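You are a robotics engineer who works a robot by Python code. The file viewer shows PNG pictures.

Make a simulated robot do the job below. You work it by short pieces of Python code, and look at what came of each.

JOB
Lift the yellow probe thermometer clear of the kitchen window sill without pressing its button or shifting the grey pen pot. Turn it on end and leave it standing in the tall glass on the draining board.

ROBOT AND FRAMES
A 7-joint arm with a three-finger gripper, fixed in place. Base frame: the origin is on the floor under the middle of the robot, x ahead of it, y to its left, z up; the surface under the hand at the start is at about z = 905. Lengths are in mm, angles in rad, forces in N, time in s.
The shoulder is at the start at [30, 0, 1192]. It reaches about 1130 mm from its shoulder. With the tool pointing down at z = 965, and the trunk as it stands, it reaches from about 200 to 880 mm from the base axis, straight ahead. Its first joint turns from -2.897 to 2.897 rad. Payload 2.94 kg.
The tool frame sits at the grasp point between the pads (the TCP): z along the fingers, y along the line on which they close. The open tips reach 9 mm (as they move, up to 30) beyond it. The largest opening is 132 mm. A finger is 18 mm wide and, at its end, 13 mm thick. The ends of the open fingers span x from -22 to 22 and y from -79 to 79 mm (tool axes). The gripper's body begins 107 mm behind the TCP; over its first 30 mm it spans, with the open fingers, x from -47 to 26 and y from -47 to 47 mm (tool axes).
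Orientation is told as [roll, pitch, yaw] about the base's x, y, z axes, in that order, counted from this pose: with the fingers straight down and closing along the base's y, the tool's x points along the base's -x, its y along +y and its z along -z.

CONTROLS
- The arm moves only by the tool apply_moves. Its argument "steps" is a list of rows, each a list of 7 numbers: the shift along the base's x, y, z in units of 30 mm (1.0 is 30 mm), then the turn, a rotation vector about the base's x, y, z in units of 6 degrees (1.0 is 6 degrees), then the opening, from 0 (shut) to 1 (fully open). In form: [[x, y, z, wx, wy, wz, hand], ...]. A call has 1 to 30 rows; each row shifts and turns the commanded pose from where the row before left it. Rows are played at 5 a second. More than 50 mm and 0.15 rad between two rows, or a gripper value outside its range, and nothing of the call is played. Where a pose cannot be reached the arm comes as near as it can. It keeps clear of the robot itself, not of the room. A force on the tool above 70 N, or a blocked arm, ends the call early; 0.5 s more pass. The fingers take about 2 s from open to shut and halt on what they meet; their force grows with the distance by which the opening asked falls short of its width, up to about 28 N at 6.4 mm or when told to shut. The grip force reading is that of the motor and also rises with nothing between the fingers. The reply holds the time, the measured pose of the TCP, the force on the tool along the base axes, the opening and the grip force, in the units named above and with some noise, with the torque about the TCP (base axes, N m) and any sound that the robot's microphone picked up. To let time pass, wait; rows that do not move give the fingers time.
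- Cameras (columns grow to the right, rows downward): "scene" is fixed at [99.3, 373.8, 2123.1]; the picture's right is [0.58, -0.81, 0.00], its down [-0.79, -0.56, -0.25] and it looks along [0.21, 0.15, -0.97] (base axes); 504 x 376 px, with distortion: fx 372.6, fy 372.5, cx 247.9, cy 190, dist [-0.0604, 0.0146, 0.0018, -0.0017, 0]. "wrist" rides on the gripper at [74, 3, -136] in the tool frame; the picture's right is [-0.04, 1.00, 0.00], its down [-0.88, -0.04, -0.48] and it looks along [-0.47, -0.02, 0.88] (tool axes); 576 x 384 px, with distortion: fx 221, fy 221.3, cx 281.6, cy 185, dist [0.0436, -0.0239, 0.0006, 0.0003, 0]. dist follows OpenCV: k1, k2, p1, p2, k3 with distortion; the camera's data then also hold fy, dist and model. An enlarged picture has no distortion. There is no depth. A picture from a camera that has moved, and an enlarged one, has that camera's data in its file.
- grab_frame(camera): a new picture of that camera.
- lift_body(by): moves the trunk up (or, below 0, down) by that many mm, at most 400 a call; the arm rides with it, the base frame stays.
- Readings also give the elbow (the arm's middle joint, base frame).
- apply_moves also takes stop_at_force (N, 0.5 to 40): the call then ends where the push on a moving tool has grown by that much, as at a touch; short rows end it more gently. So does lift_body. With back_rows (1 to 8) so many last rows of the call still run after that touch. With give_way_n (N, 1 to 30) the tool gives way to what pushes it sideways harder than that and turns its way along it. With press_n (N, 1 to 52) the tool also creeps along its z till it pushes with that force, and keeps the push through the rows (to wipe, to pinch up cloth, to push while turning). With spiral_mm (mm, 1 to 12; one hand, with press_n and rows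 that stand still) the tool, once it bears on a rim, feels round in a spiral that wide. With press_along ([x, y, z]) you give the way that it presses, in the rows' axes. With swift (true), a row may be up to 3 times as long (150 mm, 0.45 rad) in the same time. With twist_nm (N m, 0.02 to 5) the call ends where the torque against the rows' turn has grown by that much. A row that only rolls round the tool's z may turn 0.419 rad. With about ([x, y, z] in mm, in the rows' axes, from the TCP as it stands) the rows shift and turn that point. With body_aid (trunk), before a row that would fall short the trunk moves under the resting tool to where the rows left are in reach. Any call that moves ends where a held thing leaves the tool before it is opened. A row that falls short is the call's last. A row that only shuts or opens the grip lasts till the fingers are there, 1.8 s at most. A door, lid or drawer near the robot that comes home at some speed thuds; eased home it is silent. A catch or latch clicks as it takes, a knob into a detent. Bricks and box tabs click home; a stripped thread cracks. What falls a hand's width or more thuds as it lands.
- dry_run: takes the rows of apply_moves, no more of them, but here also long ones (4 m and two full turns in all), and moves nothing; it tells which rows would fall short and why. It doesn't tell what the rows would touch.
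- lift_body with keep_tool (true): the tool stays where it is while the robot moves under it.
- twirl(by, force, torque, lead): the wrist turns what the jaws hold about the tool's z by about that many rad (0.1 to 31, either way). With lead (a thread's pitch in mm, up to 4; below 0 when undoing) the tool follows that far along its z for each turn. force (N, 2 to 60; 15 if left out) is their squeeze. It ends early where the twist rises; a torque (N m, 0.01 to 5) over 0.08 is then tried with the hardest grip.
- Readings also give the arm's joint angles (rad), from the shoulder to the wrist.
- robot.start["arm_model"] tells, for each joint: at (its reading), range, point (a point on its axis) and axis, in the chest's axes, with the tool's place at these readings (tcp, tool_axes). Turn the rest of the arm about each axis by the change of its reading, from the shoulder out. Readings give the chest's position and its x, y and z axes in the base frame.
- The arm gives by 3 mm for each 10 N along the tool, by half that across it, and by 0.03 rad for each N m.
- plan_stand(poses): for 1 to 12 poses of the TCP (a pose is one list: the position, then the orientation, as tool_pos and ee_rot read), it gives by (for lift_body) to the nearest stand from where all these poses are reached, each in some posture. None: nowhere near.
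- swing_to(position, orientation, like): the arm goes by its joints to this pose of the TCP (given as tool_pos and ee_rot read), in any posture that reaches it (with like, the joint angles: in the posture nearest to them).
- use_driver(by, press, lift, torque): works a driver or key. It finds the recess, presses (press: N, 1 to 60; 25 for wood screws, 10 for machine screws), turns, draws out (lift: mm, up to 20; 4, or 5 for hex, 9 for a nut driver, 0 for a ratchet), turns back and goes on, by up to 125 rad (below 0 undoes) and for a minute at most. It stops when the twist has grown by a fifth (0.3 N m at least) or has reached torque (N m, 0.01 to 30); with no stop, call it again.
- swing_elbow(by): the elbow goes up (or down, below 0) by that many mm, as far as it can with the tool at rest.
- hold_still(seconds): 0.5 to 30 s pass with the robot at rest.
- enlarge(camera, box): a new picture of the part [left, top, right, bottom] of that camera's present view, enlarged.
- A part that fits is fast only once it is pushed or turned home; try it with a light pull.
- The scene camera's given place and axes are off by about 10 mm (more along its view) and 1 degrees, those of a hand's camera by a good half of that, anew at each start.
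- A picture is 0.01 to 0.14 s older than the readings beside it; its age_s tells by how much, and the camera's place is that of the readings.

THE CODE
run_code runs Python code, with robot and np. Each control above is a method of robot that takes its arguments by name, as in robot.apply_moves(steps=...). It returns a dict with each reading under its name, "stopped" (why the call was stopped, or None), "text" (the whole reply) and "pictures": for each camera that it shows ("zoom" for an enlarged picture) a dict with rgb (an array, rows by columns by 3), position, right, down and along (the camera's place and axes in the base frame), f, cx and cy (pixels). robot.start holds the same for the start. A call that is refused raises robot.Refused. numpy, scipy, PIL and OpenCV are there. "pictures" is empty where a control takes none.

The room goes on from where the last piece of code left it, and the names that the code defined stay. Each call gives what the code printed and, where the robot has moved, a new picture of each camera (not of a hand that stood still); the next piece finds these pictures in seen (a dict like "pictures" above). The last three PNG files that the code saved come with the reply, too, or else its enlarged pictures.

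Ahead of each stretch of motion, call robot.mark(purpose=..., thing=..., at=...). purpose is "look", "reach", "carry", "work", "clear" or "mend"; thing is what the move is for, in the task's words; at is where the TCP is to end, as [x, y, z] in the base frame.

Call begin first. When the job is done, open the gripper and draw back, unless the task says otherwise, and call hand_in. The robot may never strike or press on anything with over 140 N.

Request:
begin()

```text
The code runs in /workdir/runs/start0.
clock: 0.0
tool_pos: [589.5, 251.4, 1331.6]
ee_rot: [-0.002, 0.0, -0.001]
force: [0.8, 1.1, 1.0]
wrist_torque: [0.02, 0.01, -0.04]
width: 132.0
finger_force: 0.1
joint angles: [-0.421, 0.264, 0.175, 1.206, 0.0, 1.494, 0.421]
elbow: [207.4, 77.1, 1591.7]
trunk travel left (down, up): [-256.0, 284.0]
chest position: [5.2, 3.2, 1191.3]
chest axes: [[1.0, 0.0, -0.0044], [0.0, 1.0, -0.0027], [0.0044, 0.0027, 1.0]]
at 0 s; pictures: scene, wrist
```

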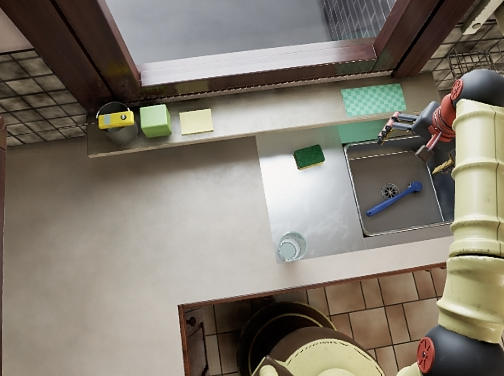

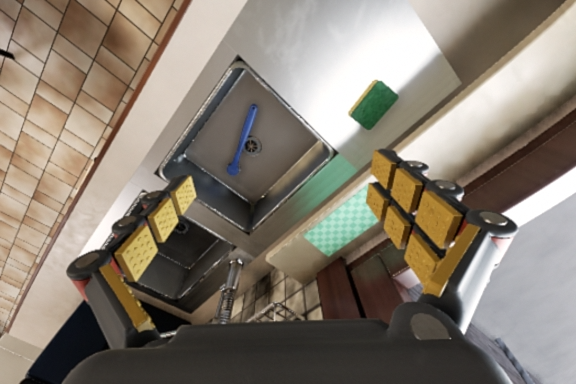

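```python
import json
print(robot.start.keys())
print(robot.start['text'])
print(robot.start['arm_model'])
for k,p in robot.start['pictures'].items():
    print(k,{a:b for a,b in p.items() if a!='rgb'})
r1=robot.enlarge(camera='scene',box=[80,85,180,160])
r2=robot.enlarge(camera='scene',box=[250,215,334,278])
for r in (r1,r2):
    print({a:b for a,b in r['pictures']['zoom'].items() if a!='rgb'}, r['pictures']['zoom']['rgb'].shape)
```

```text
dict_keys(['stopped', 'text', 'clock', 'tool_pos', 'ee_rot', 'force', 'wrist_torque', 'width', 'finger_force', 'joint angles', 'elbow', 'trunk travel left (down, up)', 'chest position', 'chest axes', 'pictures', 'arm_model'])
clock: 0.0
tool_pos: [589.5, 251.4, 1331.6]
ee_rot: [-0.002, 0.0, -0.001]
force: [0.8, 1.1, 1.0]
wrist_torque: [0.02, 0.01, -0.04]
width: 132.0
finger_force: 0.1
joint angles: [-0.421, 0.264, 0.175, 1.206, 0.0, 1.494, 0.421]
elbow: [207.4, 77.1, 1591.7]
trunk travel left (down, up): [-256.0, 284.0]
chest position: [5.2, 3.2, 1191.3]
chest axes: [[1.0, 0.0, -0.0044], [0.0, 1.0, -0.0027], [0.0044, 0.0027, 1.0]]
{'at': [-0.42062, 0.2632, 0.17453, 1.20655, -0.00017, 1.4933, 0.42132], 'range': [[-2.86234, 2.86234], [-1.46608, 2.05949], [-0.45379, 1.65806], [0.03491, 2.56563], [-2.86234, 2.86234], [-2.00713, 2.00713], [-3.00197, 3.00197]], 'point': [[25.5, -2.8, -176.8], [24.8, -3.2, 1.2], [76.9, 19.9, 217.4], [197.0, 73.5, 402.9], [319.9, 128.4, 435.4], [575.6, 242.8, 416.2], [576.1, 243.1, 346.2]], 'axis': [[0.0044, 0.0027, -1.0], [-0.4083, 0.9129, 0.0007], [-0.4083, 0.9129, 0.0007], [-0.4083, 0.9129, 0.0007], [0.9107, 0.4074, -0.0684], [-0.4083, 0.9129, 0.0004], [0.008, 0.0041, -1.0]], 'slides': [False, False, False, False, False, False, False], 'tcp': [577.7, 243.9, 148.2], 'tool_axes': [[-1.0, 0.0007, -0.008],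 [0.0007, 1.0, 0.0041], [0.008, 0.0041, -1.0]]}
scene {'position': array([  99.3,  373.8, 2123.1]), 'right': array([ 0.5821, -0.8131,  0.    ]), 'down': array([-0.7864, -0.5631, -0.254 ]), 'along': array([ 0.2065,  0.1479, -0.9672]), 'f': 372.6, 'cx': 247.9, 'cy': 190.0, 'fy': 372.5, 'dist': array([-0.0604,  0.0146,  0.0018, -0.0017,  0.    ]), 'model': 'radial', 'age_s': 0.102}
wrist {'position': array([ 515.6,  254. , 1469.1]), 'right': array([ 4.140e-02,  9.991e-01, -5.000e-04]), 'down': array([ 0.8793, -0.0362,  0.4749]), 'along': array([ 0.4745, -0.02  , -0.88  ]), 'f': 221.0, 'cx': 281.6, 'cy': 185.0, 'fy': 221.3, 'dist': array([ 0.0436, -0.0239,  0.0006,  0.0003,  0.    ]), 'model': 'radial', 'age_s': 0.079}
{'position': array([  99.3,  373.8, 2123.1]), 'right': array([ 0.5821, -0.8131,  0.    ]), 'down': array([-0.7864, -0.5631, -0.254 ]), 'along': array([ 0.2065,  0.1479, -0.9672]), 'f': 1823.7, 'cx': 835.4, 'cy': 523.4, 'age_s': 0.102} (376, 504, 3)
{'position': array([  99.3,  373.8, 2123.1]), 'right': array([ 0.5821, -0.8131,  0.    ]), 'down': array([-0.7864, -0.5631, -0.254 ]), 'along': array([ 0.2065,  0.1479, -0.9672]), 'f': 2207.1, 'cx': -11.3, 'cy': -148.2, 'age_s': 0.102} (376, 504, 3)
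at 0 s; pictures: 002_zoom.png, 003_zoom.png
```

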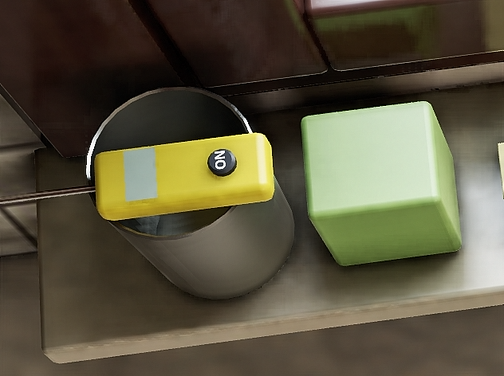

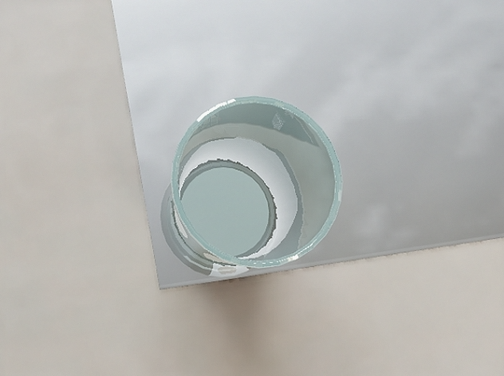

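```python
Z={}
Z['a']=r1['pictures']['zoom'];Z['g']=r2['pictures']['zoom']
Z['b']=robot.enlarge(camera='scene',box=[40,80,150,162])['pictures']['zoom']
Z['c']=robot.enlarge(camera='scene',box=[0,0,252,188])['pictures']['zoom']
Z['d']=robot.enlarge(camera='scene',box=[85,95,149,143])['pictures']['zoom']
for k in 'bcd':
    print({a:b for a,b in Z[k].items() if a!='rgb'})
```

```text
{'position': array([  99.3,  373.8, 2123.1]), 'right': array([ 0.5821, -0.8131,  0.    ]), 'down': array([-0.7864, -0.5631, -0.254 ]), 'along': array([ 0.2065,  0.1479, -0.9672]), 'f': 1646.2, 'cx': 937.9, 'cy': 499.5, 'age_s': 0.102}
{'position': array([  99.3,  373.8, 2123.1]), 'right': array([ 0.5821, -0.8131,  0.    ]), 'down': array([-0.7864, -0.5631, -0.254 ]), 'along': array([ 0.2065,  0.1479, -0.9672]), 'f': 715.7, 'cx': 494.5, 'cy': 380.1, 'age_s': 0.102}
{'position': array([  99.3,  373.8, 2123.1]), 'right': array([ 0.5821, -0.8131,  0.    ]), 'down': array([-0.7864, -0.5631, -0.254 ]), 'along': array([ 0.2065,  0.1479, -0.9672]), 'f': 2843.1, 'cx': 1260.9, 'cy': 737.0, 'age_s': 0.102}
at 0 s; pictures: 004_zoom.png, 005_zoom.png, 006_zoom.png
```

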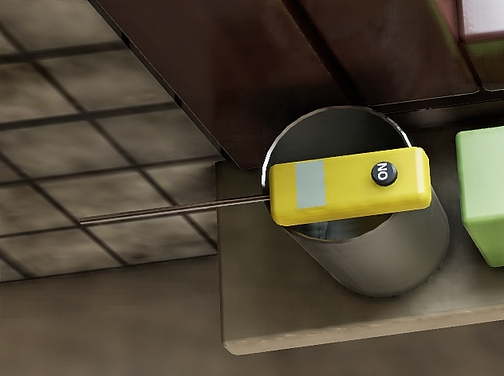

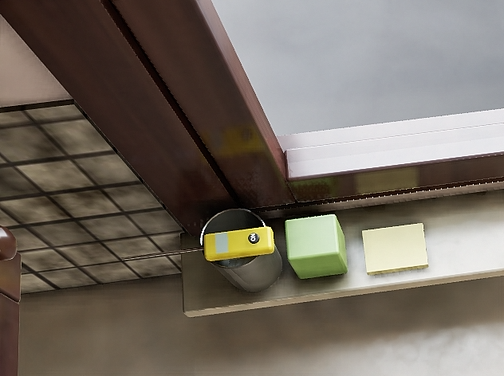

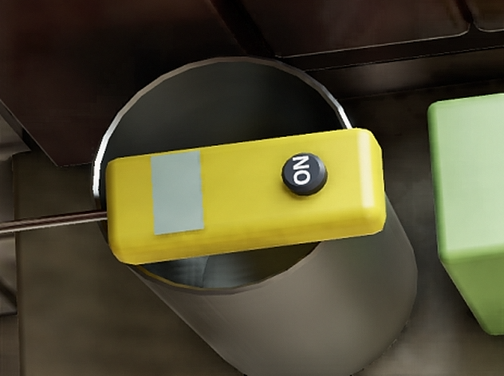

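```python
import cv2
from PIL import Image
from scipy.spatial.transform import Rotation as Rot
np.set_printoptions(precision=3,suppress=True)
def ray(p,u,v):
    fy=p.get('fy',p['f'])
    if 'dist' in p and p['dist'] is not None:
        K=np.array([[p['f'],0,p['cx']],[0,fy,p['cy']],[0,0,1]])
        x,y=cv2.undistortPointsIter(np.array([[[u,v]]],float),K,np.array(p['dist']),None,None,(3,100,1e-9))[0,0]
    else:
        x=(u-p['cx'])/p['f'];y=(v-p['cy'])/fy
    d=x*np.array(p['right'])+y*np.array(p['down'])+np.array(p['along'])
    return np.array(p['position'],float),d/np.linalg.norm(d)
def atz(p,u,v,z):
    o,d=ray(p,u,v);return o+d*(z-o[2])/d[2]
def proj(p,X):
    X=np.atleast_2d(X)-np.array(p['position'])
    c=np.stack([X@p['right'],X@p['down'],X@p['along']],1)
    fy=p.get('fy',p['f'])
    K=np.array([[p['f'],0,p['cx']],[0,fy,p['cy']],[0,0,1]])
    d=np.array(p['dist']) if 'dist' in p else np.zeros(5)
    return cv2.projectPoints(c,np.zeros(3),np.zeros(3),K,d)[0][:,0]
def tri(*obs):
    A=np.zeros((3,3));b=np.zeros(3);R=[ray(*o) for o in obs]
    for o,d in R:
        M=np.eye(3)-np.outer(d,d);A+=M;b+=M@o
    X=np.linalg.solve(A,b)
    return X,[round(float(np.linalg.norm(np.cross(X-o,d))),1) for o,d in R]
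S0=robot.start['pictures']['scene'];W0=robot.start['pictures']['wrist']
Z['s1']=robot.enlarge(camera='scene',box=[250,60,460,217])['pictures']['zoom']
Z['w1']=robot.enlarge(camera='wrist',box=[210,50,510,300])['pictures']['zoom']
Z['w2']=robot.enlarge(camera='wrist',box=[376,0,576,134])['pictures']['zoom']
```

```text
at 0 s; pictures: 007_zoom.png, 008_zoom.png, 009_zoom.png
```

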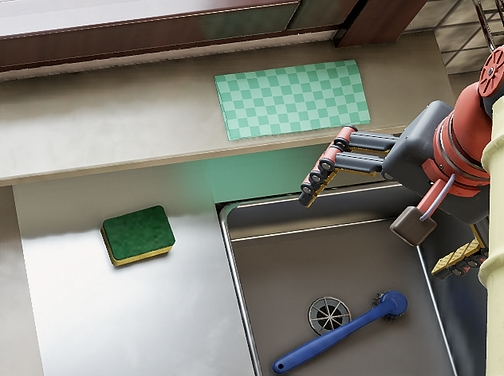

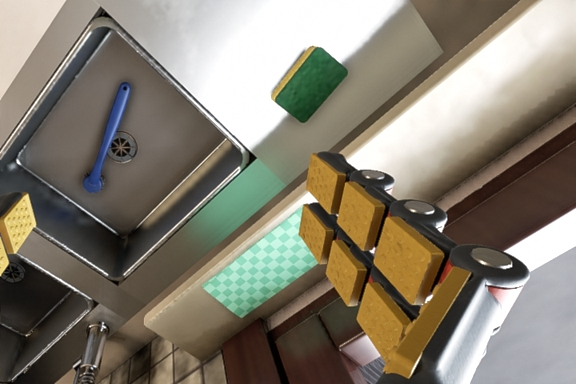

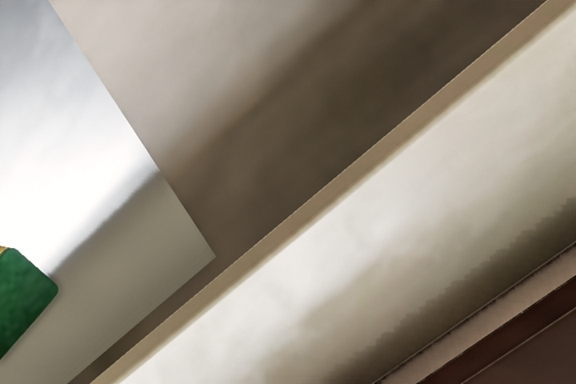

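```python
s=Z['s1'];w=Z['w1']
for n,a,b in [('cloth RF',(371,121),(202,286)),('cloth RB',(356,59),(241,318)),('sink',(215,204),(257,157)),('drain',(329,316),(121,147)),('sponge',(138,232),(311,84)),('brush hole',(280,367),(125,88))]:
    print(n,tri((s,*a),(w,*b)))
print('glass base',atz(Z['g'],221,218,907))
for z in (1020,1040,1060,1080):
    print(z,'rim',atz(Z['g'],256,182,z),np.linalg.norm(atz(Z['g'],171,182,z)-atz(Z['g'],342,182,z)))
print('board edge',atz(Z['g'],160,288,906),atz(Z['g'],504,240,906),atz(Z['g'],111,0,906))
```

```text
cloth RF (array([ 761.732,  285.145, 1179.974]), [8.3, 8.3])
cloth RB (array([ 855.685,  340.026, 1137.793]), [7.9, 7.9])
sink (array([719.65 , 396.64 , 878.933]), [17.9, 17.9])
drain (array([875.495,  75.932, 366.335]), [6.0, 6.0])
sponge (array([601.178, 467.967, 893.161]), [13.9, 13.9])
brush hole (array([661.738, 130.134, 537.589]), [5.7, 5.7])
glass base [264.71  336.319 907.   ]
1020 rim [ 274.165  335.591 1020.   ] 85.02178776143295
1040 rim [ 270.995  336.284 1040.   ] 83.48028132028654
1060 rim [ 267.824  336.976 1060.   ] 81.93877487914003
1080 rim [ 264.654  337.669 1080.   ] 80.39726843799357
board edge [214.453 342.104 906.   ] [344.78  204.228 906.   ] [329.241 454.219 906.   ]
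at 0 s; pictures: none, as the robot has not moved
```

```python
b=Z['b']
A=atz(b,0,281,905);B=atz(b,218,256,905);print(A,B)
e1=atz(S0,179,305,905);e2=atz(S0,446,262,905);print(e1,e2,np.degrees(np.arctan2(*(e1-e2)[1::-1])))
tv=(e1-e2)/np.linalg.norm(e1-e2);nv=np.array([tv[1],-tv[0],0]);print(tv,nv,A@nv,B@nv,e1@nv)
def atplane(p,u,v,n,c):
    o,d=ray(p,u,v);return o+d*(c-o@n)/(d@n)
def tn(X): return np.array([X@tv,X@nv,X[2]])
sb=atplane(b,216,161,nv,B@nv);print('sill back',sb,tn(sb))
zs=sb[2]
print('sill front',tn(atz(b,223,343,zs)),'frame foot',tn(atz(b,240,169,zs)),'pot base',tn(atz(b,388,238,zs)))
for z in (zs+80,zs+100,zs+120):
    print(z,'rim c',tn(atz(b,338,174,z)),'tip',tn(atz(b,80,221,z+9)),'root',tn(atz(b,270,199,z+9)),'end',tn(atz(b,425,172,z+18)))
Z['l']=robot.enlarge(camera='scene',box=[0,90,120,180])['pictures']['zoom']
Z['h']=robot.enlarge(camera='scene',box=[364,70,504,180])['pictures']['zoom']
```

```text
[  72.204 1268.817  905.   ] [ 188.746 1142.647  905.   ]
[-70.352 518.461 905.   ] [ 539.963 -110.284  905.   ] 134.1478434785278
[-0.697  0.718  0.   ] [0.718 0.697 0.   ] 935.5561166195484 931.3013438673494 310.63370238955815
sill back [ 231.311 1098.797 1053.613] [ 627.326  931.301 1053.613]
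sill front [ 627.82   792.803 1053.613] frame foot [ 610.735  922.538 1053.613] pot base [ 510.37   854.069 1053.613]
1133.6131933098948 rim c [ 516.567  865.191 1133.613] tip [ 679.977  851.934 1142.613] root [ 558.179  849.194 1142.613] end [ 455.325  848.567 1151.613]
1153.6131933098948 rim c [ 510.149  854.406 1153.613] tip [ 670.168  841.321 1162.613] root [ 550.853  838.637 1162.613] end [ 450.049  837.924 1171.613]
1173.6131933098948 rim c [ 503.732  843.621 1173.613] tip [ 660.358  830.707 1182.613] root [ 543.528  828.079 1182.613] end [ 444.773  827.281 1191.613]
at 0 s; pictures: 010_zoom.png, 011_zoom.png
```

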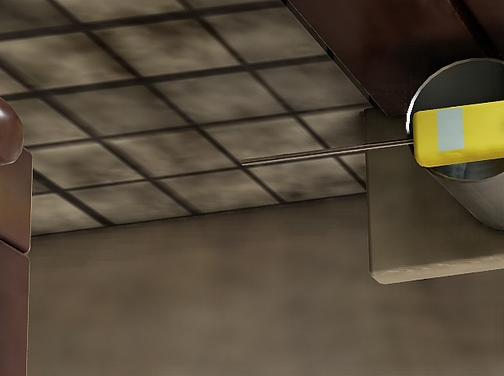

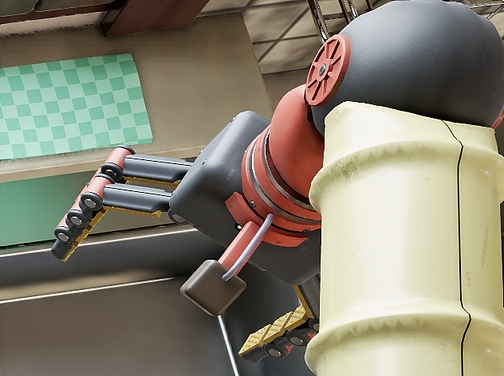

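```python
R0=np.diag([-1.,1.,-1.])
def Rof(rpy): return Rot.from_euler('xyz',rpy).as_matrix()@R0
def rpyof(R): return Rot.from_matrix(R@R0).as_euler('xyz')
def xyz(t,n,z): return t*tv+n*nv+np.array([0,0,z])
def row(p0,Ra,p1,Rb,w):
    return list(map(float,np.r_[(np.array(p1)-p0)/30,np.degrees(Rot.from_matrix(Rb@Ra.T).as_rotvec())/6,w/132]))
def Rlevel(phi):
    z=np.array([np.cos(phi),np.sin(phi),0]);x=np.array([0,0,1.]);return np.stack([x,np.cross(z,x),z],1)
last=robot.start
P=np.array(last['tool_pos']);Rc=Rof(last['ee_rot'])
Rg=Rof([0,0,np.radians(134)])
print(xyz(475,838,1185))
for phi in (-46,-30,-15):
    W=[(P,Rc),((460,520,1331),Rof([0,0,np.radians(120)])),(xyz(475,838,1270),Rg),(xyz(475,838,1185),Rg),(xyz(475,830,1260),Rg),(xyz(400,700,1290),Rg),((265,336,1290),Rlevel(np.radians(phi))),((265,336,1100),Rlevel(np.radians(phi)))]
    rows=[row(np.array(a[0]),a[1],c[0],c[1],60) for a,c in zip(W,W[1:])]
    r=robot.dry_run(steps=rows);print(phi,r['text'])
```

```text
[ 270.459  924.511 1185.   ]
-46 would fall short: row 2, 3, 4, 5, 6, 7 (row 2: the arm is stretched; short by 256.0 mm and 0.14 rad; no clear posture reaches the last pose from here; it does with the tool turned by [-0.14, -0.122, -0.192] rad about the base axes; with body_aid the robot looks for a place from which the rows are in reach)
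-30 would fall short: row 2, 3, 4, 5, 6, 7 (row 2: the arm is stretched; short by 256.0 mm and 0.14 rad; no clear posture reaches the last pose from here; it does with the tool turned by [0.0, 0.0, -0.524] rad about the base axes; with body_aid the robot looks for a place from which the rows are in reach)
-15 would fall short: row 2, 3, 4, 5, 6, 7 (row 2: the arm is stretched; short by 256.0 mm and 0.14 rad; no clear posture reaches the last pose from here; with body_aid the robot looks for a place from which the rows are in reach)
at 0 s; pictures: scene, wrist
```

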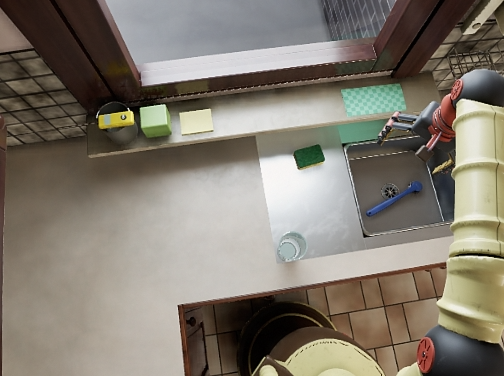

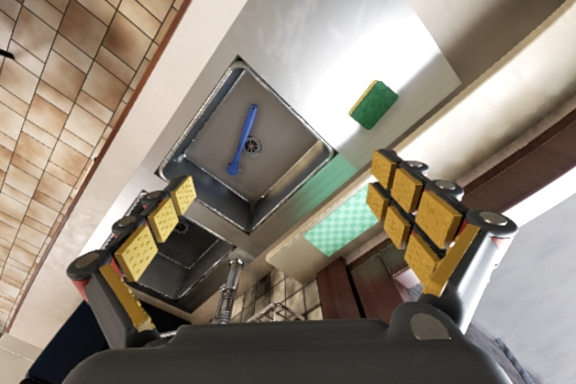

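```python
from scipy.optimize import least_squares, minimize
M=robot.start['arm_model']
q0=np.array(M['at']);lim=np.array(M['range']);PT=np.array(M['point']);AX=np.array(M['axis']);AX/=np.linalg.norm(AX,axis=1)[:,None]
def fk(q,dz=0,chest=None):
    R=np.eye(3);p=np.zeros(3);pts=[]
    for i in range(7):
        pts.append(R@PT[i]+p)
        Ri=Rot.from_rotvec(AX[i]*(q[i]-q0[i])).as_matrix()
        p=p+R@(PT[i]-Ri@PT[i]);R=R@Ri
    C=np.array(robot.start['chest axes']).T;c=np.array(robot.start['chest position'])+[0,0,dz]
    return C@(R@np.array(M['tcp'])+p)+c, C@R@np.array(M['tool_axes']).T, np.array(pts)@C.T+c
print(fk(q0))
def wd(x):
    q=q0.copy();q[2:4]=x;pts=fk(q)[2];return -np.linalg.norm(pts[5]-pts[1])
o=minimize(wd,[0.1,0.3],bounds=lim[2:4]);print(o.x,o.fun)
def Rgrasp(al,be=0,ps=0):
    x=-tv;z=np.array([0,0,-1.]);R=np.stack([x,np.cross(z,x),z],1)
    R=Rot.from_rotvec(nv*np.radians(al)).as_matrix()@R
    R=Rot.from_rotvec(-tv*np.radians(be)).as_matrix()@R
    return Rot.from_rotvec([0,0,np.radians(ps)]).as_matrix()@R
print(tn(Rgrasp(40,5)[:,2]))
for al,be in [(0,20),(0,25),(20,12),(20,15),(30,8),(30,11),(40,4),(40,8),(50,0),(50,4),(55,0),(60,0),(65,0),(70,0),(80,0)]:
    R=Rgrasp(al,be);p=xyz(468,838,1163)-20*R[:,2]
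    r=robot.plan_stand(poses=[list(map(float,np.r_[p,rpyof(R)]))])
    wv=p-268*R[:,2]
    print(al,be,np.linalg.norm(wv[:2]-[30,0]).round(),wv[2].round(),r['text'])
```

```text
(array([ 583.552,  247.5  , 1336.3  ]), array([[-1.   ,  0.001,  0.004],
       [ 0.001,  1.   ,  0.001],
       [-0.004,  0.001, -1.   ]]), array([[  29.922,   -0.077, 1014.395],
       [  30.005,    0.003, 1192.4  ],
       [  83.057,   23.687, 1408.308],
       [ 203.973,   77.788, 1593.135],
       [ 327.016,  132.776, 1624.946],
       [ 582.631,  247.124, 1604.312],
       [ 582.823,  247.235, 1534.309]]))
[-0.184  0.285] -865.9317766558639
[ 0.643  0.067 -0.763]
0 20 869.0 1434.0 by: None
0 25 850.0 1424.0 by: None
20 12 855.0 1428.0 by: None
20 15 842.0 1424.0 by: None
30 8 854.0 1410.0 by: None
30 11 843.0 1408.0 by: None
40 4 857.0 1383.0 by: None
40 8 842.0 1381.0 by: None
50 0 859.0 1348.0 by: None
50 4 847.0 1348.0 by: None
55 0 855.0 1328.0 by: None
60 0 851.0 1307.0 by: None
65 0 848.0 1285.0 by: None
70 0 845.0 1262.0 by: None
80 0 842.0 1213.0 by: None
at 0 s; pictures: scene, wrist
```

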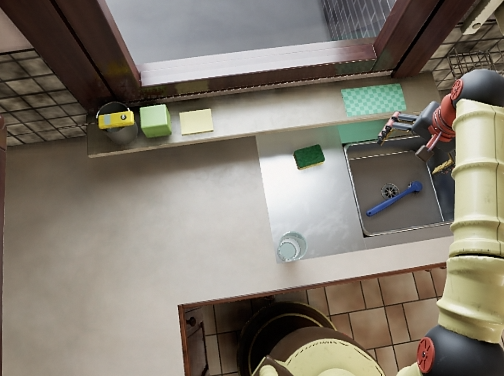

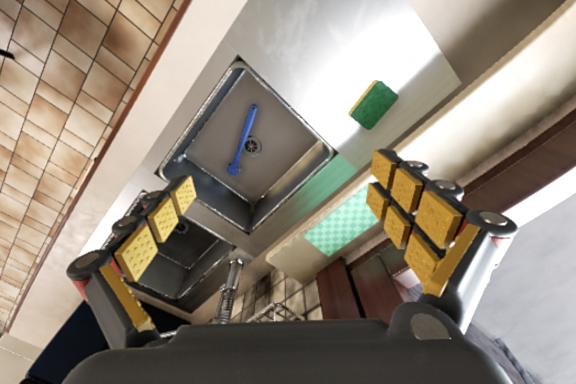

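```python
def path_rows(W,w=60,n=6):
    rows=[]
    for a,c in zip(W,W[1:]):
        r=np.array(row(np.array(a[0]),a[1],c[0],c[1],w));r[:6]/=n
        rows+=[list(map(float,r))]*n
    return rows
for al,be in [(0,25),(40,4),(60,0),(80,0)]:
    R=Rgrasp(al,be);p=xyz(468,838,1163)-20*R[:,2]
    wv=p-268*R[:,2];u=np.r_[wv[:2]-[30,0],0];rad=np.linalg.norm(u);u/=rad
    for rr in (800,820,835,850,860):
        pp=p+u*(rr-rad)
        ps=robot.plan_stand(poses=[list(map(float,np.r_[pp,rpyof(R)]))])['text']
        pp=pp+[0,0,1192-wv[2]]
        r=robot.dry_run(steps=path_rows([(P,Rc),(pp-150*u,R),(pp,R)]))
        print(al,be,rr,ps,'|',r['text'][:200])
```

```text
0 25 800 by: 200.0 | every row is in reach
0 25 820 by: 200.0 | every row is in reach
0 25 835 by: None | every row is in reach
0 25 850 by: None | every row is in reach
0 25 860 by: None | every row is in reach
40 4 800 by: 100.0 | every row is in reach
40 4 820 by: 200.0 | every row is in reach
40 4 835 by: None | every row is in reach
40 4 850 by: None | every row is in reach
40 4 860 by: None | every row is in reach
60 0 800 by: 100.0 | every row is in reach
60 0 820 by: 100.0 | every row is in reach
60 0 835 by: None | every row is in reach
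60 0 850 by: None | every row is in reach
60 0 860 by: None | every row is in reach
80 0 800 by: 0.0 | every row is in reach
80 0 820 by: 0.0 | every row is in reach
80 0 835 by: None | every row is in reach
80 0 850 by: None | every row is in reach
80 0 860 by: None | every row is in reach
at 0 s; pictures: scene, wrist
```

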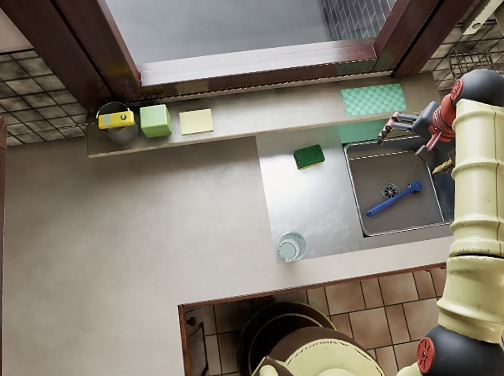

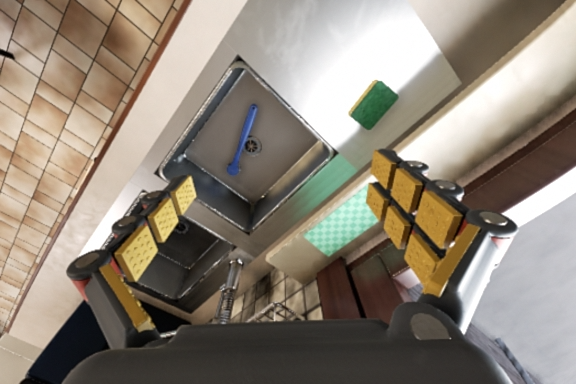

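```python
from scipy.spatial.transform import Slerp
def prof(n,r=3):
    v=np.minimum(1,np.minimum(np.arange(1,n+1),np.arange(n,0,-1))/r);return np.r_[0,np.cumsum(v)/v.sum()]
def line_rows(p0,Ra,p1,Rb,w0,w1,n,r=3):
    s=prof(n,r);sl=Slerp([0,1],Rot.from_matrix([Ra,Rb]));p0=np.array(p0,float);p1=np.array(p1,float)
    s=np.clip(s,0,1)
    return [row(p0+(p1-p0)*a,sl(a).as_matrix(),p0+(p1-p0)*c,sl(c).as_matrix(),w1) for a,c in zip(s,s[1:])]
LOG=[]
def play(rows,**k):
    global last
    last=robot.apply_moves(steps=rows,**k);LOG.append(last);print(last['text']);return last
P1=np.array([460,520,1320.]);R1=Rof([0,0,np.radians(122)])
rows=line_rows(P,Rc,P1,R1,132,58,19)
d=robot.dry_run(steps=rows)['text'];print(d)
if 'every row' in d:
    robot.mark(purpose='reach',thing='yellow probe thermometer',at=[285,905,1178])
    play(rows)
```

```text
every row is in reach
clock: 4.3
tool_pos: [460.0, 519.7, 1319.8]
ee_rot: [0.004, 0.004, 2.124]
force: [-0.5, -0.6, 0.1]
wrist_torque: [0.01, 0.02, 0.03]
width: 57.3
finger_force: 0.0
joint angles: [-0.88, 0.443, 0.131, 1.014, -0.002, 1.55, -1.244]
elbow: [193.8, 196.0, 1558.6]
joints allow a turn about the tool's z of: [4.189, -1.745]
trunk travel left (down, up): [-256.0, 284.0]
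chest position: [4.8, 5.6, 1191.3]
chest axes: [[1.0, 0.0, -0.0037], [0.0, 1.0, -0.0049], [0.0037, 0.0049, 1.0]]
at 4 s; pictures: scene, wrist
```

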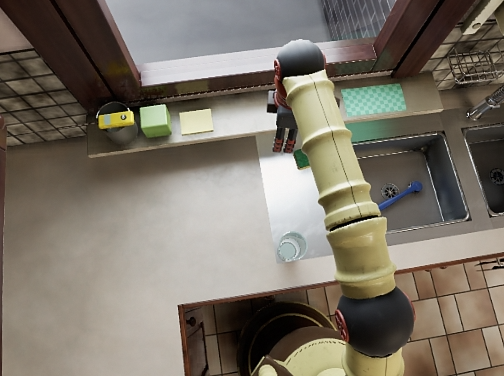

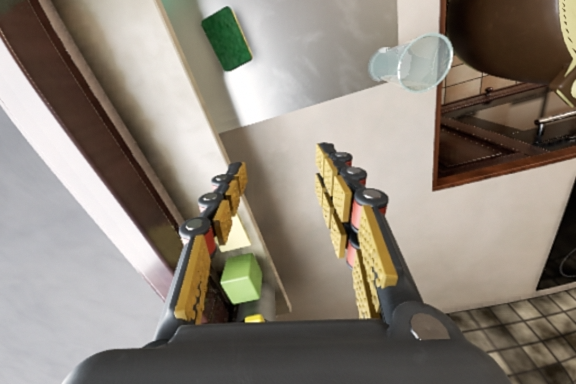

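```python
W1=seen['wrist'];S1=seen['scene'];L1=last
Z['w1g']=robot.enlarge(camera='wrist',box=[355,22,469,98])['pictures']['zoom']
Z['w1t']=robot.enlarge(camera='wrist',box=[170,215,344,331])['pictures']['zoom']
Z['w1s']=robot.enlarge(camera='wrist',box=[160,0,460,200])['pictures']['zoom']
print({a:b for a,b in W1.items() if a!='rgb'})
```

```text
{'position': array([ 495. ,  456.4, 1458.3]), 'right': array([-0.872, -0.489,  0.001]), 'down': array([-0.43 ,  0.769,  0.473]), 'along': array([-0.233,  0.412, -0.881]), 'f': 221.0, 'cx': 281.6, 'cy': 185.0, 'fy': 221.3, 'dist': array([ 0.044, -0.024,  0.001,  0.   ,  0.   ]), 'model': 'radial', 'age_s': 0.105}
at 4 s; pictures: 076_zoom.png, 077_zoom.png, 078_zoom.png
```

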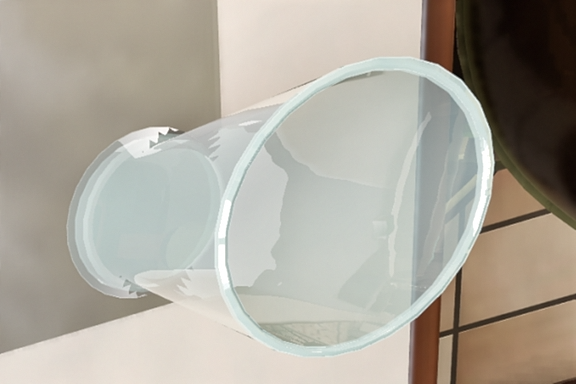

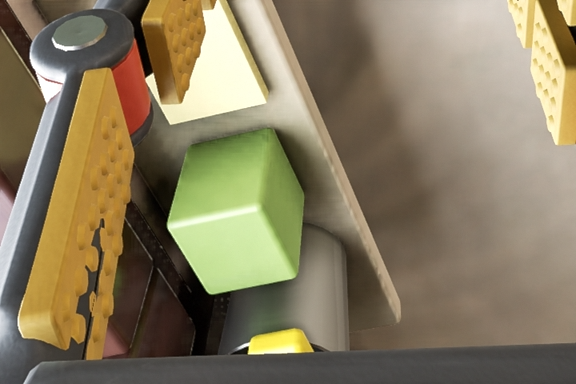

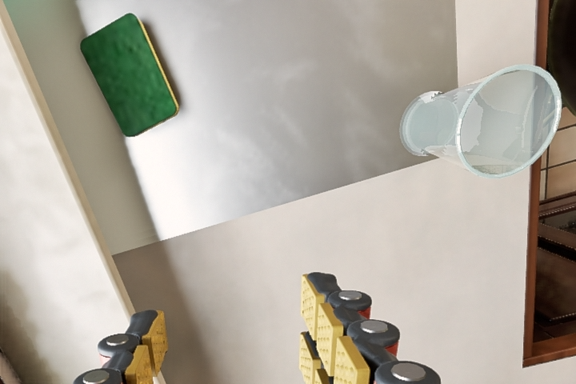

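```python
Z['s1h']=robot.enlarge(camera='scene',box=[235,80,345,162])['pictures']['zoom']
Z['s1c']=robot.enlarge(camera='scene',box=[160,205,320,325])['pictures']['zoom']
Z['s1t']=robot.enlarge(camera='scene',box=[80,70,224,178])['pictures']['zoom']
```

```text
at 4 s; pictures: 079_zoom.png, 080_zoom.png, 081_zoom.png
```

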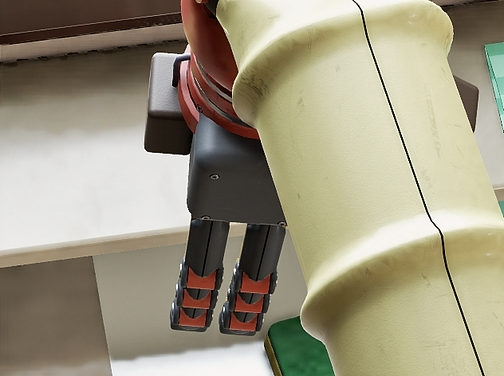

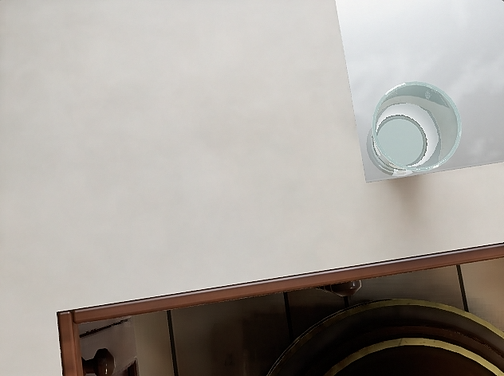

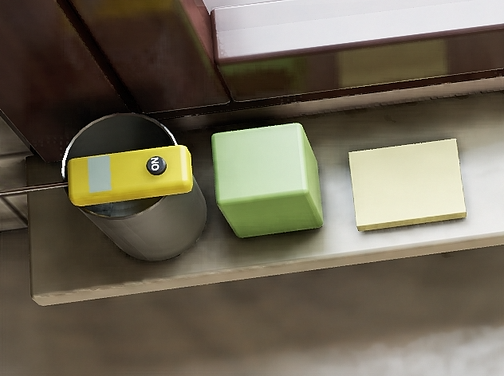

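```python
TOOL={}  # picture key -> tool reading (wrist pictures)
for k in ('w1','w2'): TOOL[k]=robot.start
Z['W0']=W0;TOOL['W0']=robot.start
for k in ('w1g','w1t','w1s'): TOOL[k]=L1
def corr(k,x):
    p=dict(Z[k])
    if k in TOOL:
        Rt=Rof(TOOL[k]['ee_rot']);dp=Rt@x[6:9];dR=Rot.from_rotvec(Rt@x[9:12]).as_matrix()
    else:
        dp=x[0:3];dR=Rot.from_rotvec(x[3:6]).as_matrix()
    p['position']=p['position']+dp
    for a in ('right','down','along'): p[a]=dR@p[a]
    return p
OBS={'ccorner':[('s1c',57,311),('w1s',523,366)],
 'sponge':[('s1',138,232),('w1',311,84),('w1s',128,75)],
 'boxFR':[('a',442,199),('w1t',261,206)],'boxBR':[('a',430,102),('w1t',169,224)],'boxBL':[('a',303,117),('w1t',209,293)],'boxFL':[('a',312,218),('w1t',296,276)],
 'noteFL':[('s1t',356,226),('w1t',266,103)],'noteBL':[('s1t',348,152),('w1t',169,124)],
 'thN':[('d',372,208),('w1t',300,331)],'thF':[('d',363,130),('w1t',253,336)],
 'clothRF':[('s1',371,121),('w1',202,286)],'clothRB':[('s1',356,59),('w1',241,318)],'sink':[('s1',215,204),('w1',257,157)],'drain':[('s1',329,316),('w1',121,147)],
 'sillFLb':[('b',232,355),('w1t',400,315)]}
ZPRI={'ccorner':(905,4),'sink':(906,4)}
ZEQ=[('clothRF','clothRB',0,1),('noteFL','noteBL',0,1),('noteFL','clothRF',6,4),('boxFR','boxBR',0,1),('boxFR','boxBL',0,1),('boxFR','boxFL',0,1),('thN','thF',0,1),('ccorner','sink',-1,1.5)]
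RIM=[('g',u,v) for u,v in [(171,182),(342,186),(250,96),(262,269)]]+[('w1g',u,v) for u,v in [(216,255),(494,160),(400,57),(315,356),(265,126),(450,285),(246,325),(466,85)]]
BASE=[('g',160,220),('g',178,260),('g',220,277),('w1g',67,232),('w1g',95,160),('w1g',160,127),('w1g',125,298),('w1g',82,275)]
def BA():
    names=list(OBS)
    X0=[]
    for n in names:
        X=tri(*[(Z[k],u,v) for k,u,v in OBS[n]])[0];X0+=list(X)
    x0=np.r_[np.zeros(12),265,336,1080,40,32,X0]
    def res(x):
        C={k:corr(k,x) for k in Z};r=list(x[:3]/[7,7,12])+list(x[3:6]/0.012)+list(x[6:9]/4)+list(x[9:12]/0.007)
        Xs=dict(zip(names,x[17:].reshape(-1,3)))
        for n in names:
            for k,u,v in OBS[n]:
                sg=Z[k]['f']/(221 if k in TOOL else 372)*0.5
                r+=list((proj(C[k],Xs[n])[0]-[u,v])/sg)
        for n,(z,s_) in ZPRI.items(): r.append((Xs[n][2]-z)/s_)
        for a,c,d,s_ in ZEQ: r.append((Xs[a][2]-Xs[c][2]-d)/s_)
        for k,u,v in RIM: r.append((np.linalg.norm(atz(C[k],u,v,x[14])[:2]-x[12:14])-x[15])/0.8)
        for k,u,v in BASE: r.append((np.linalg.norm(atz(C[k],u,v,Xs['sink'][2]+1)[:2]-x[12:14])-x[16])/1.2)
        r+=EXTRA(x,C,Xs)
        return np.array(r)
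    o=least_squares(res,x0,loss='soft_l1',x_scale='jac')
    cov=np.linalg.inv(o.jac.T@o.jac);sd=np.sqrt(np.diag(cov))
    print('cost',o.cost,'n',len(o.fun));print('scene',o.x[:3],np.degrees(o.x[3:6]),'wrist',o.x[6:9],np.degrees(o.x[9:12]));print('glass',o.x[12:17],sd[12:17])
    for i,n in enumerate(names): print(n,tn(o.x[17+3*i:20+3*i]).round(1),sd[17+3*i:20+3*i].round(1))
    return o.x
EXTRA=lambda x,C,Xs:[]
XC=BA()
Z['w1f']=robot.enlarge(camera='wrist',box=[190,125,390,258])['pictures']['zoom'];TOOL['w1f']=L1
Image.fromarray(W0['rgb']).crop((140,130,440,250)).resize((1500,600),Image.BICUBIC).save('w0f.png')
```

```text
cost 19.26844523636118 n 104
scene [ 1.137  6.542 -2.975] [-0.103 -1.41   0.933] wrist [ 0.632  1.199 -1.036] [-0.462  0.02   0.095]
glass [ 295.802  344.912 1064.202   40.973   32.42 ] [1.431 1.576 3.29  0.45  0.713]
ccorner [404.3 333.  904.8] [4.3 4.  2.9]
sponge [-86.4 760.7 934.5] [2.6 2.3 8. ]
boxFR [ 356.4  842.4 1124.6] [3.8 4.7 4.7]
boxBR [ 357.7  907.6 1124.5] [4.  5.  4.8]
boxBL [ 433.9  907.7 1124.5] [4.5 5.6 4.8]
boxFL [ 432.4  841.4 1124.5] [4.3 5.2 4.7]
noteFL [ 326.4  835.6 1062.1] [3.6 4.5 5.5]
noteBL [ 327.1  910.  1062.1] [3.8 5.  5.5]
thN [ 452.9  845.  1151. ] [4.7 5.6 4.6]
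thF [ 453.5  878.8 1150.6] [4.6 5.7 4.7]
clothRF [-400.9  837.3 1055.9] [5.8 3.3 6.7]
clothRB [-404.3  934.  1055.9] [6.8 4.  6.7]
sink [-216.2  802.9  905.5] [2.6 2.5 2.8]
drain [-414.5  640.8  753.7] [ 9.8  5.2 23.9]
sillFLb [ 615.6  805.4 1045.9] [6.  6.8 5.7]
at 4 s; pictures: w0f.png
```

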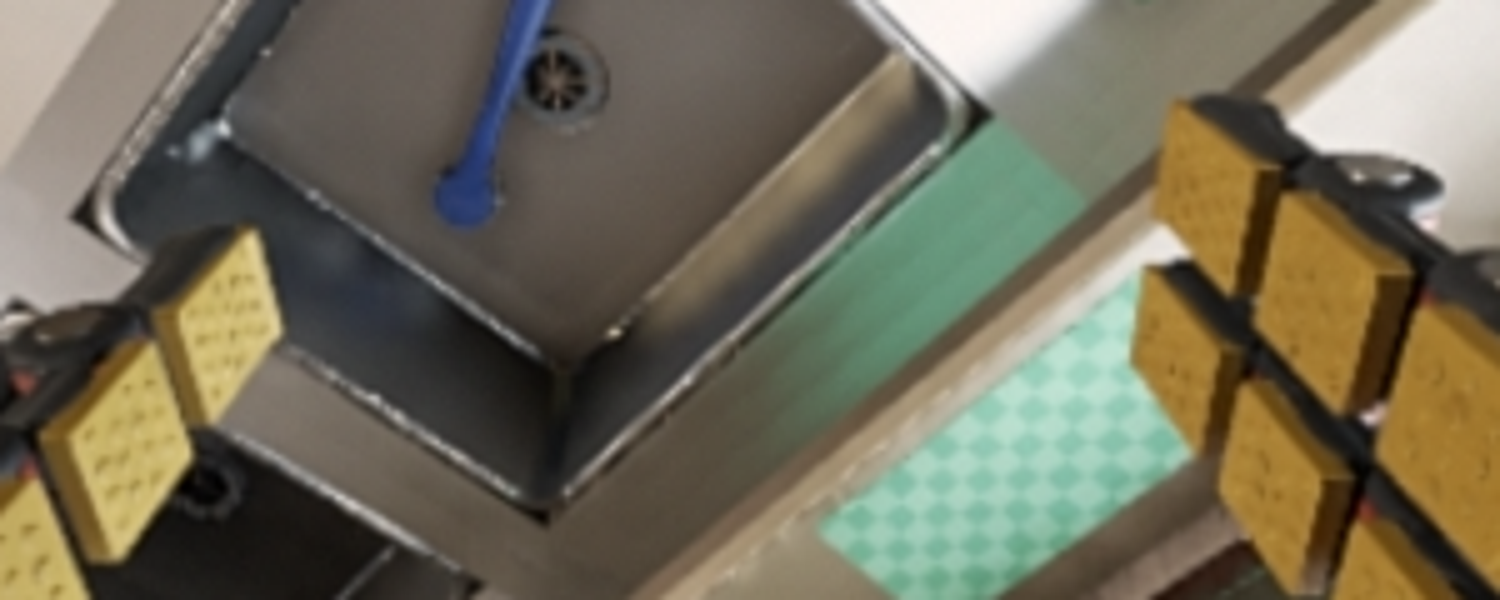

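```python
def up(k,name,s=2,box=None):
    im=Image.fromarray(Z[k]['rgb'])
    if box: im=im.crop(box)
    im.resize((im.width*s,im.height*s),Image.BICUBIC).save(name)
up('w1f','f1.png')
up('d','d.png')
def totool(k,x=None):
    p=corr(k,x) if x is not None else dict(Z[k]);L=TOOL[k];R=Rof(L['ee_rot'])
    p['position']=R.T@(p['position']-L['tool_pos'])
    for a in ('right','down','along'): p[a]=R.T@p[a]
    return p
for x in (None,XC):
    c=totool('W0',x);print(c['position'],c['right'],c['down'],c['along'])
    for (u,v),X in zip([(1172,102),(1153,190),(1143,268),(1130,360),(257,229),(285,335)],[(22,66,9),(4,66,9),(-4,66,9),(-22,66,9),(9,-66,9),(-9,-66,9)]):
        u=140+(u+.5)/5-.5;v=130+(v+.5)/5-.5
        print((u,v),proj(c,X),atplane(c,u,v,np.array([0,1,0]),X[1]),atz(c,u,v,9))
```

```text
[  73.903    2.251 -137.505] [-0.04   0.999 -0.001] [-0.879 -0.036 -0.475] [-0.475 -0.018  0.88 ]
(374.0, 150.0) [[377.475 146.62 ]] [17.955 66.    13.623] [19.666 64.05   9.   ]
(370.2, 167.6) [[373.276 170.612]] [ 3.675 66.    15.085] [ 6.476 63.458  9.   ]
(368.2, 183.2) [[371.573 180.459]] [-8.978 66.    14.051] [-6.215 63.876  9.   ]
(365.6, 201.6) [[368.057 201.028]] [-25.277  66.     13.273] [-22.467  64.193   9.   ]
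(191.0, 175.4) [[190.688 171.159]] [  6.167 -66.      7.807] [  5.611 -66.561   9.   ]
(196.6, 196.6) [[196.281 192.65 ]] [-11.855 -66.      7.895] [-12.507 -66.519   9.   ]
[  74.534    3.45  -138.54 ] [-0.042  0.999 -0.01 ] [-0.879 -0.042 -0.474] [-0.474 -0.011  0.88 ]
(374.0, 150.0) [[373.095 146.867]] [20.538 66.     6.692] [19.68  66.994  9.   ]
(370.2, 167.6) [[369.219 170.592]] [ 6.758 66.     8.133] [ 6.358 66.37   9.   ]
(368.2, 183.2) [[367.647 180.338]] [-5.48  66.     7.206] [-6.465 66.77   9.   ]
(365.6, 201.6) [[364.4   200.712]] [-21.255  66.      6.535] [-22.883  67.063   9.   ]
(191.0, 175.4) [[188.029 172.013]] [  4.687 -66.     12.252] [  6.193 -64.502   9.   ]
(196.6, 196.6) [[193.767 193.367]] [-13.904 -66.     12.284] [-11.978 -64.488   9.   ]
at 4 s; pictures: f1.png, d.png
```

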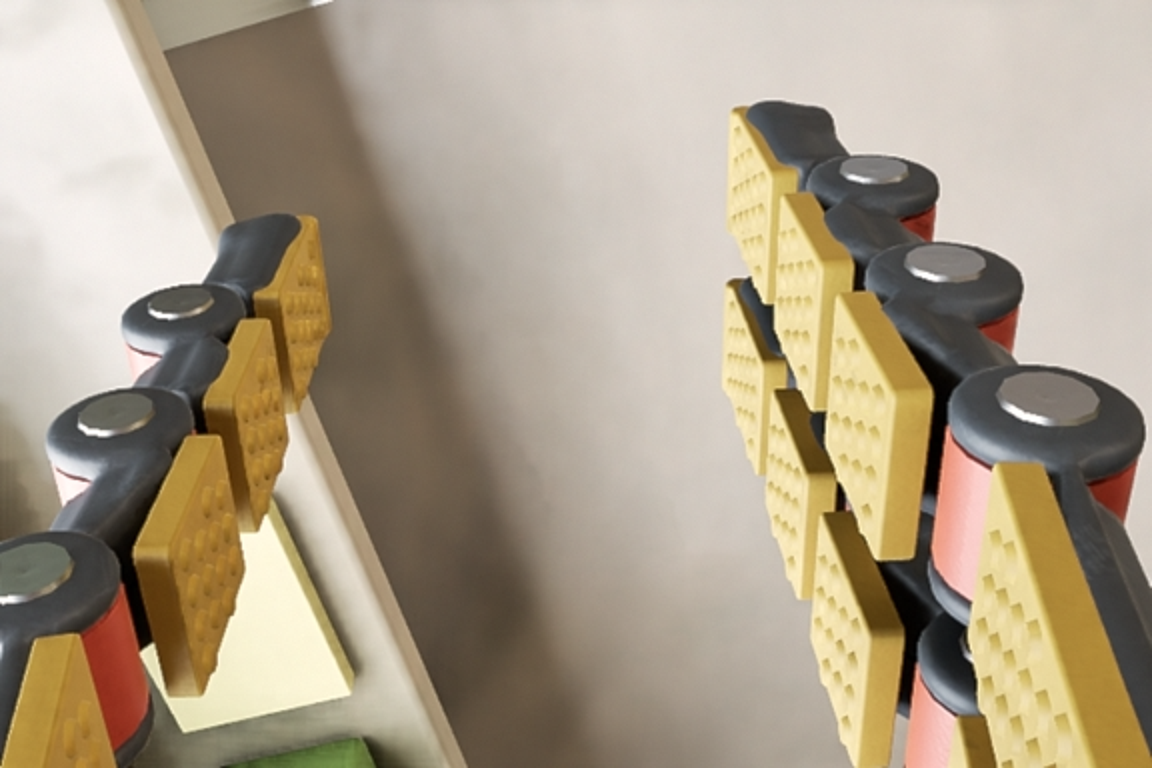

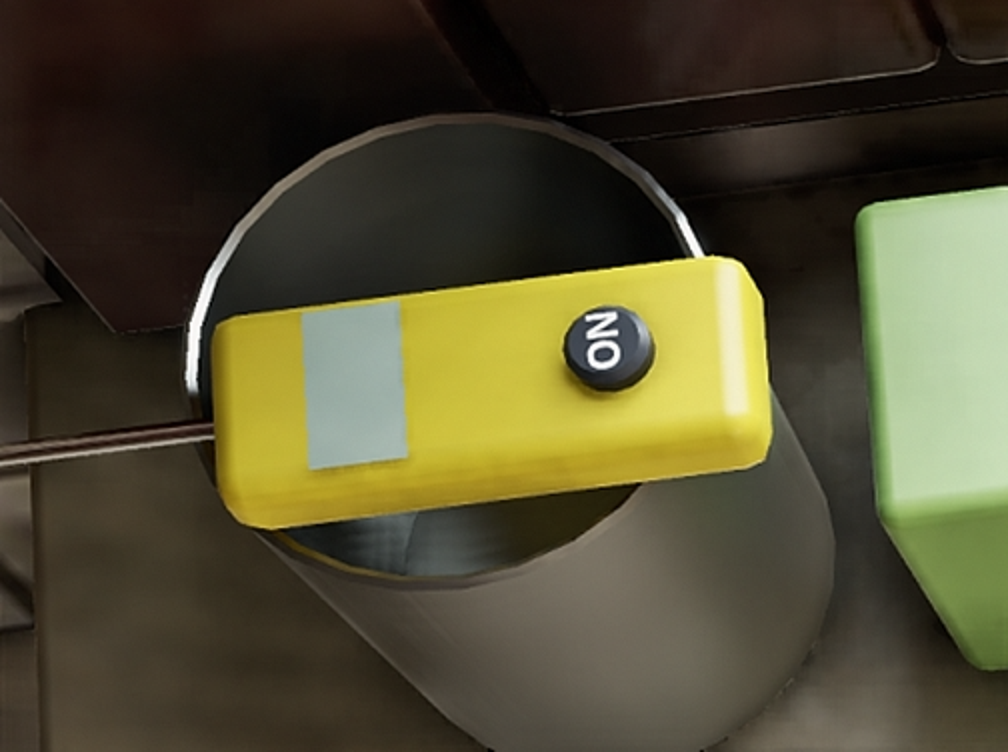

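```python
def h2(u,v,s=2): return ((u+.5)/s-.5,(v+.5)/s-.5)
for x in (None,XC):
    c=totool('w1f',x)
    for (u,v),X in zip([(732,109),(728,202),(726,282),(723,370),(317,217),(332,330)],[20,6,-6,-20,9,-9]):
        u,v=h2(u,v);print(atz(c,u,v,28),atplane(c,u,v,np.array([1,0,0]),X))
cd=corr('d',XC);cb=corr('b',XC)
for n,(u,v),z in [('dispFL',(302,313),1153),('dispFR',(400,302),1153),('dispNL',(309,470),1153),('dispNR',(407,458),1153),('btn',(603,341),1158),('rimL',(185,360),1135),('rimT',(470,113),1135),('rimR',(707,255),1135),('rimB',(430,589),1135),('rimBR',(640,485),1135),('endtop',(722,335),1153),('endbot',(770,370),1138),('nearbot',(520,497),1138),('fartop',(520,282),1151),('lefttop',(214,380),1151)]:
    print(n,tn(atz(cd,*h2(u,v),z)))
print('tip',tn(atz(cb,80,221,1144)),'root',tn(atz(cb,270,199,1144)),'frame',tn(atz(cb,240,169,1056)),'potbase',tn(atz(cb,388,238,1056)))
def ik(p,R,dz,qi):
    def f(q):
        a,Ra,_=fk(q,dz);return np.r_[a-p,300*Rot.from_matrix(Ra@R.T).as_rotvec(),0.3*(q-qi)]
    o=least_squares(f,qi,bounds=lim.T);return o.x,np.linalg.norm(o.fun[:6])
for al,ps in [(45,-7),(50,-5),(55,-4),(60,-3),(60,0)]:
    R=Rgrasp(al,0,ps);p=xyz(465,862,1145)-20*R[:,2]
    print(al,ps,np.linalg.norm((p-268*R[:,2])[:2]-[30,0]),ik(p,R,125,np.array(last['joint angles'])))
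```

```text
[17.807 28.522 28.   ] [20.    27.545 21.373]
[ 4.455 28.409 28.   ] [ 6.    27.858 24.244]
[-7.857 28.511 28.   ] [-6.    27.947 24.174]
[-22.367  28.512  28.   ] [-20.     27.904  23.866]
[  4.583 -28.896  28.   ] [  9.    -26.764  17.24 ]
[-13.276 -28.862  28.   ] [ -9.    -27.229  19.745]
[18.051 31.159 28.   ] [20.    30.247 22.114]
[ 4.603 31.022 28.   ] [ 6.    30.499 24.607]
[-7.797 31.104 28.   ] [-6.    30.532 24.3  ]
[-22.41   31.081  28.   ] [-20.     30.431  23.794]
[  5.018 -26.611  28.   ] [  9.    -24.758  18.268]
[-12.918 -26.605  28.   ] [ -9.    -25.161  20.412]
dispFL [ 531.965  882.099 1153.   ]
dispFR [ 513.888  882.111 1153.   ]
dispNL [ 531.581  849.796 1153.   ]
dispNR [ 513.644  849.983 1153.   ]
btn [ 475.459  866.637 1158.   ]
rimL [ 560.187  885.129 1135.   ]
rimT [ 505.132  930.775 1135.   ]
rimR [ 461.658  894.943 1135.   ]
rimB [ 516.062  832.057 1135.   ]
rimBR [ 476.353  848.495 1135.   ]
endtop [ 454.945  867.876 1153.   ]
endbot [ 450.25   867.688 1138.   ]
nearbot [ 497.831  847.271 1138.   ]
fartop [ 492.255  884.607 1151.   ]
lefttop [ 549.162  871.445 1151.   ]
tip [ 672.157  863.193 1144.   ] root [ 551.702  863.612 1144.   ] frame [ 603.489  937.078 1056.   ] potbase [ 502.533  870.813 1056.   ]
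45 -7 863.6070418877922 (array([-1.105,  1.436, -0.09 ,  0.345,  0.762,  1.165, -1.323]), np.float64(0.004262031180621998))
50 -5 863.2847300292708 (array([-1.084,  1.436, -0.067,  0.354,  0.874,  1.167, -1.427]), np.float64(0.0032603539737085015))
55 -4 861.2673503592833 (array([-1.066,  1.416, -0.023,  0.375,  0.988,  1.16 , -1.527]), np.float64(0.0020927232821812357))
60 -3 860.6444601525598 (array([-1.049,  1.436, -0.014,  0.371,  1.092,  1.176, -1.606]), np.float64(0.001993136668438591))
60 0 873.1086835524954 (array([-1.046,  1.604, -0.184,  0.285,  1.064,  1.254, -1.551]), np.float64(5.803977412660233))
at 4 s; pictures: none, as the robot has not moved
```

```python
robot.mark(purpose='reach',thing='yellow probe thermometer',at=[305,925,1160])
last=robot.lift_body(by=125,keep_tool=True);print(last['text'])
def now(): return np.array(last['tool_pos'],float),Rof(last['ee_rot'])
P2=xyz(310,838,1262);R2=Rgrasp(32,0,-6)
rows=line_rows(*now(),P2,R2,58,58,11)
d=robot.dry_run(steps=rows)['text'];print(d)
if 'every row' in d: play(rows)
```

```text
clock: 6.6
tool_pos: [459.0, 520.0, 1318.7]
ee_rot: [0.002, 0.005, 2.133]
force: [-0.1, 0.2, -0.4]
wrist_torque: [0.0, 0.01, 0.02]
width: 57.3
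finger_force: 0.0
joint angles: [-0.881, 0.421, 0.229, 1.218, -0.002, 1.274, -1.251]
elbow: [195.3, 201.7, 1673.6]
trunk travel left (down, up): [-381.0, 159.0]
chest position: [4.7, 7.0, 1314.4]
chest axes: [[1.0, 0.0, -0.0037], [0.0, 1.0, -0.0048], [0.0037, 0.0048, 1.0]]
every row is in reach
clock: 9.5
tool_pos: [386.1, 805.7, 1264.6]
ee_rot: [0.005, -0.562, 2.234]
force: [-0.2, 0.7, 0.6]
wrist_torque: [-0.02, 0.01, 0.02]
width: 57.3
finger_force: 0.1
joint angles: [-1.0, 0.967, 0.091, 0.658, 0.559, 1.267, -1.365]
elbow: [245.7, 335.4, 1516.2]
joints allow a turn about the tool's z of: [4.363, -1.571]
trunk travel left (down, up): [-381.0, 159.0]
chest position: [4.2, 7.5, 1314.5]
chest axes: [[1.0, 0.0, -0.0037], [0.0, 1.0, -0.0062], [0.0037, 0.0062, 1.0]]
at 9 s; pictures: scene, wrist
```

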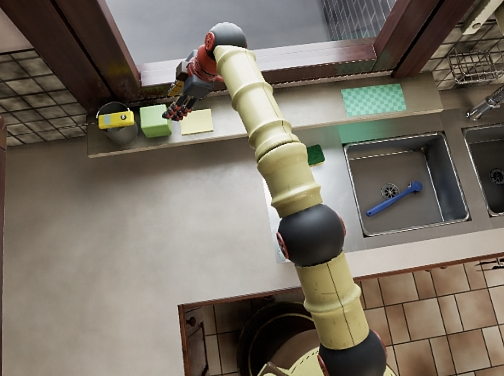

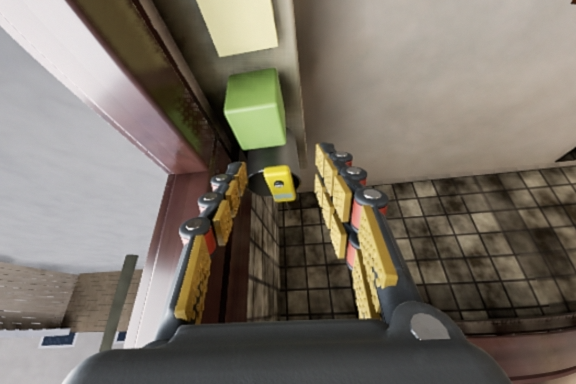

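```python
L2=last;W2=seen['wrist']
Z['w2t']=robot.enlarge(camera='wrist',box=[218,140,338,220])['pictures']['zoom']
Z['w2b']=robot.enlarge(camera='wrist',box=[165,35,345,155])['pictures']['zoom']
Z['s2h']=robot.enlarge(camera='scene',box=[140,70,220,130])['pictures']['zoom']
TOOL['w2t']=TOOL['w2b']=L2
up('w2t','a.png');up('w2b','b.png');up('s2h','c.png')
for k in ('W0','w1f','w2t','w2b'):
    c=totool(k);print(c['position'],c['along'],c['right'])
```

```text
[  73.903    2.251 -137.505] [-0.475 -0.018  0.88 ] [-0.04   0.999 -0.001]
[  72.802    4.032 -138.195] [-0.477 -0.022  0.879] [-0.042  0.999  0.003]
[  74.475    2.428 -135.877] [-0.475 -0.022  0.88 ] [-0.044  0.999  0.001]
[  74.475    2.428 -135.877] [-0.475 -0.022  0.88 ] [-0.044  0.999  0.001]
at 9 s; pictures: a.png, b.png, c.png
```

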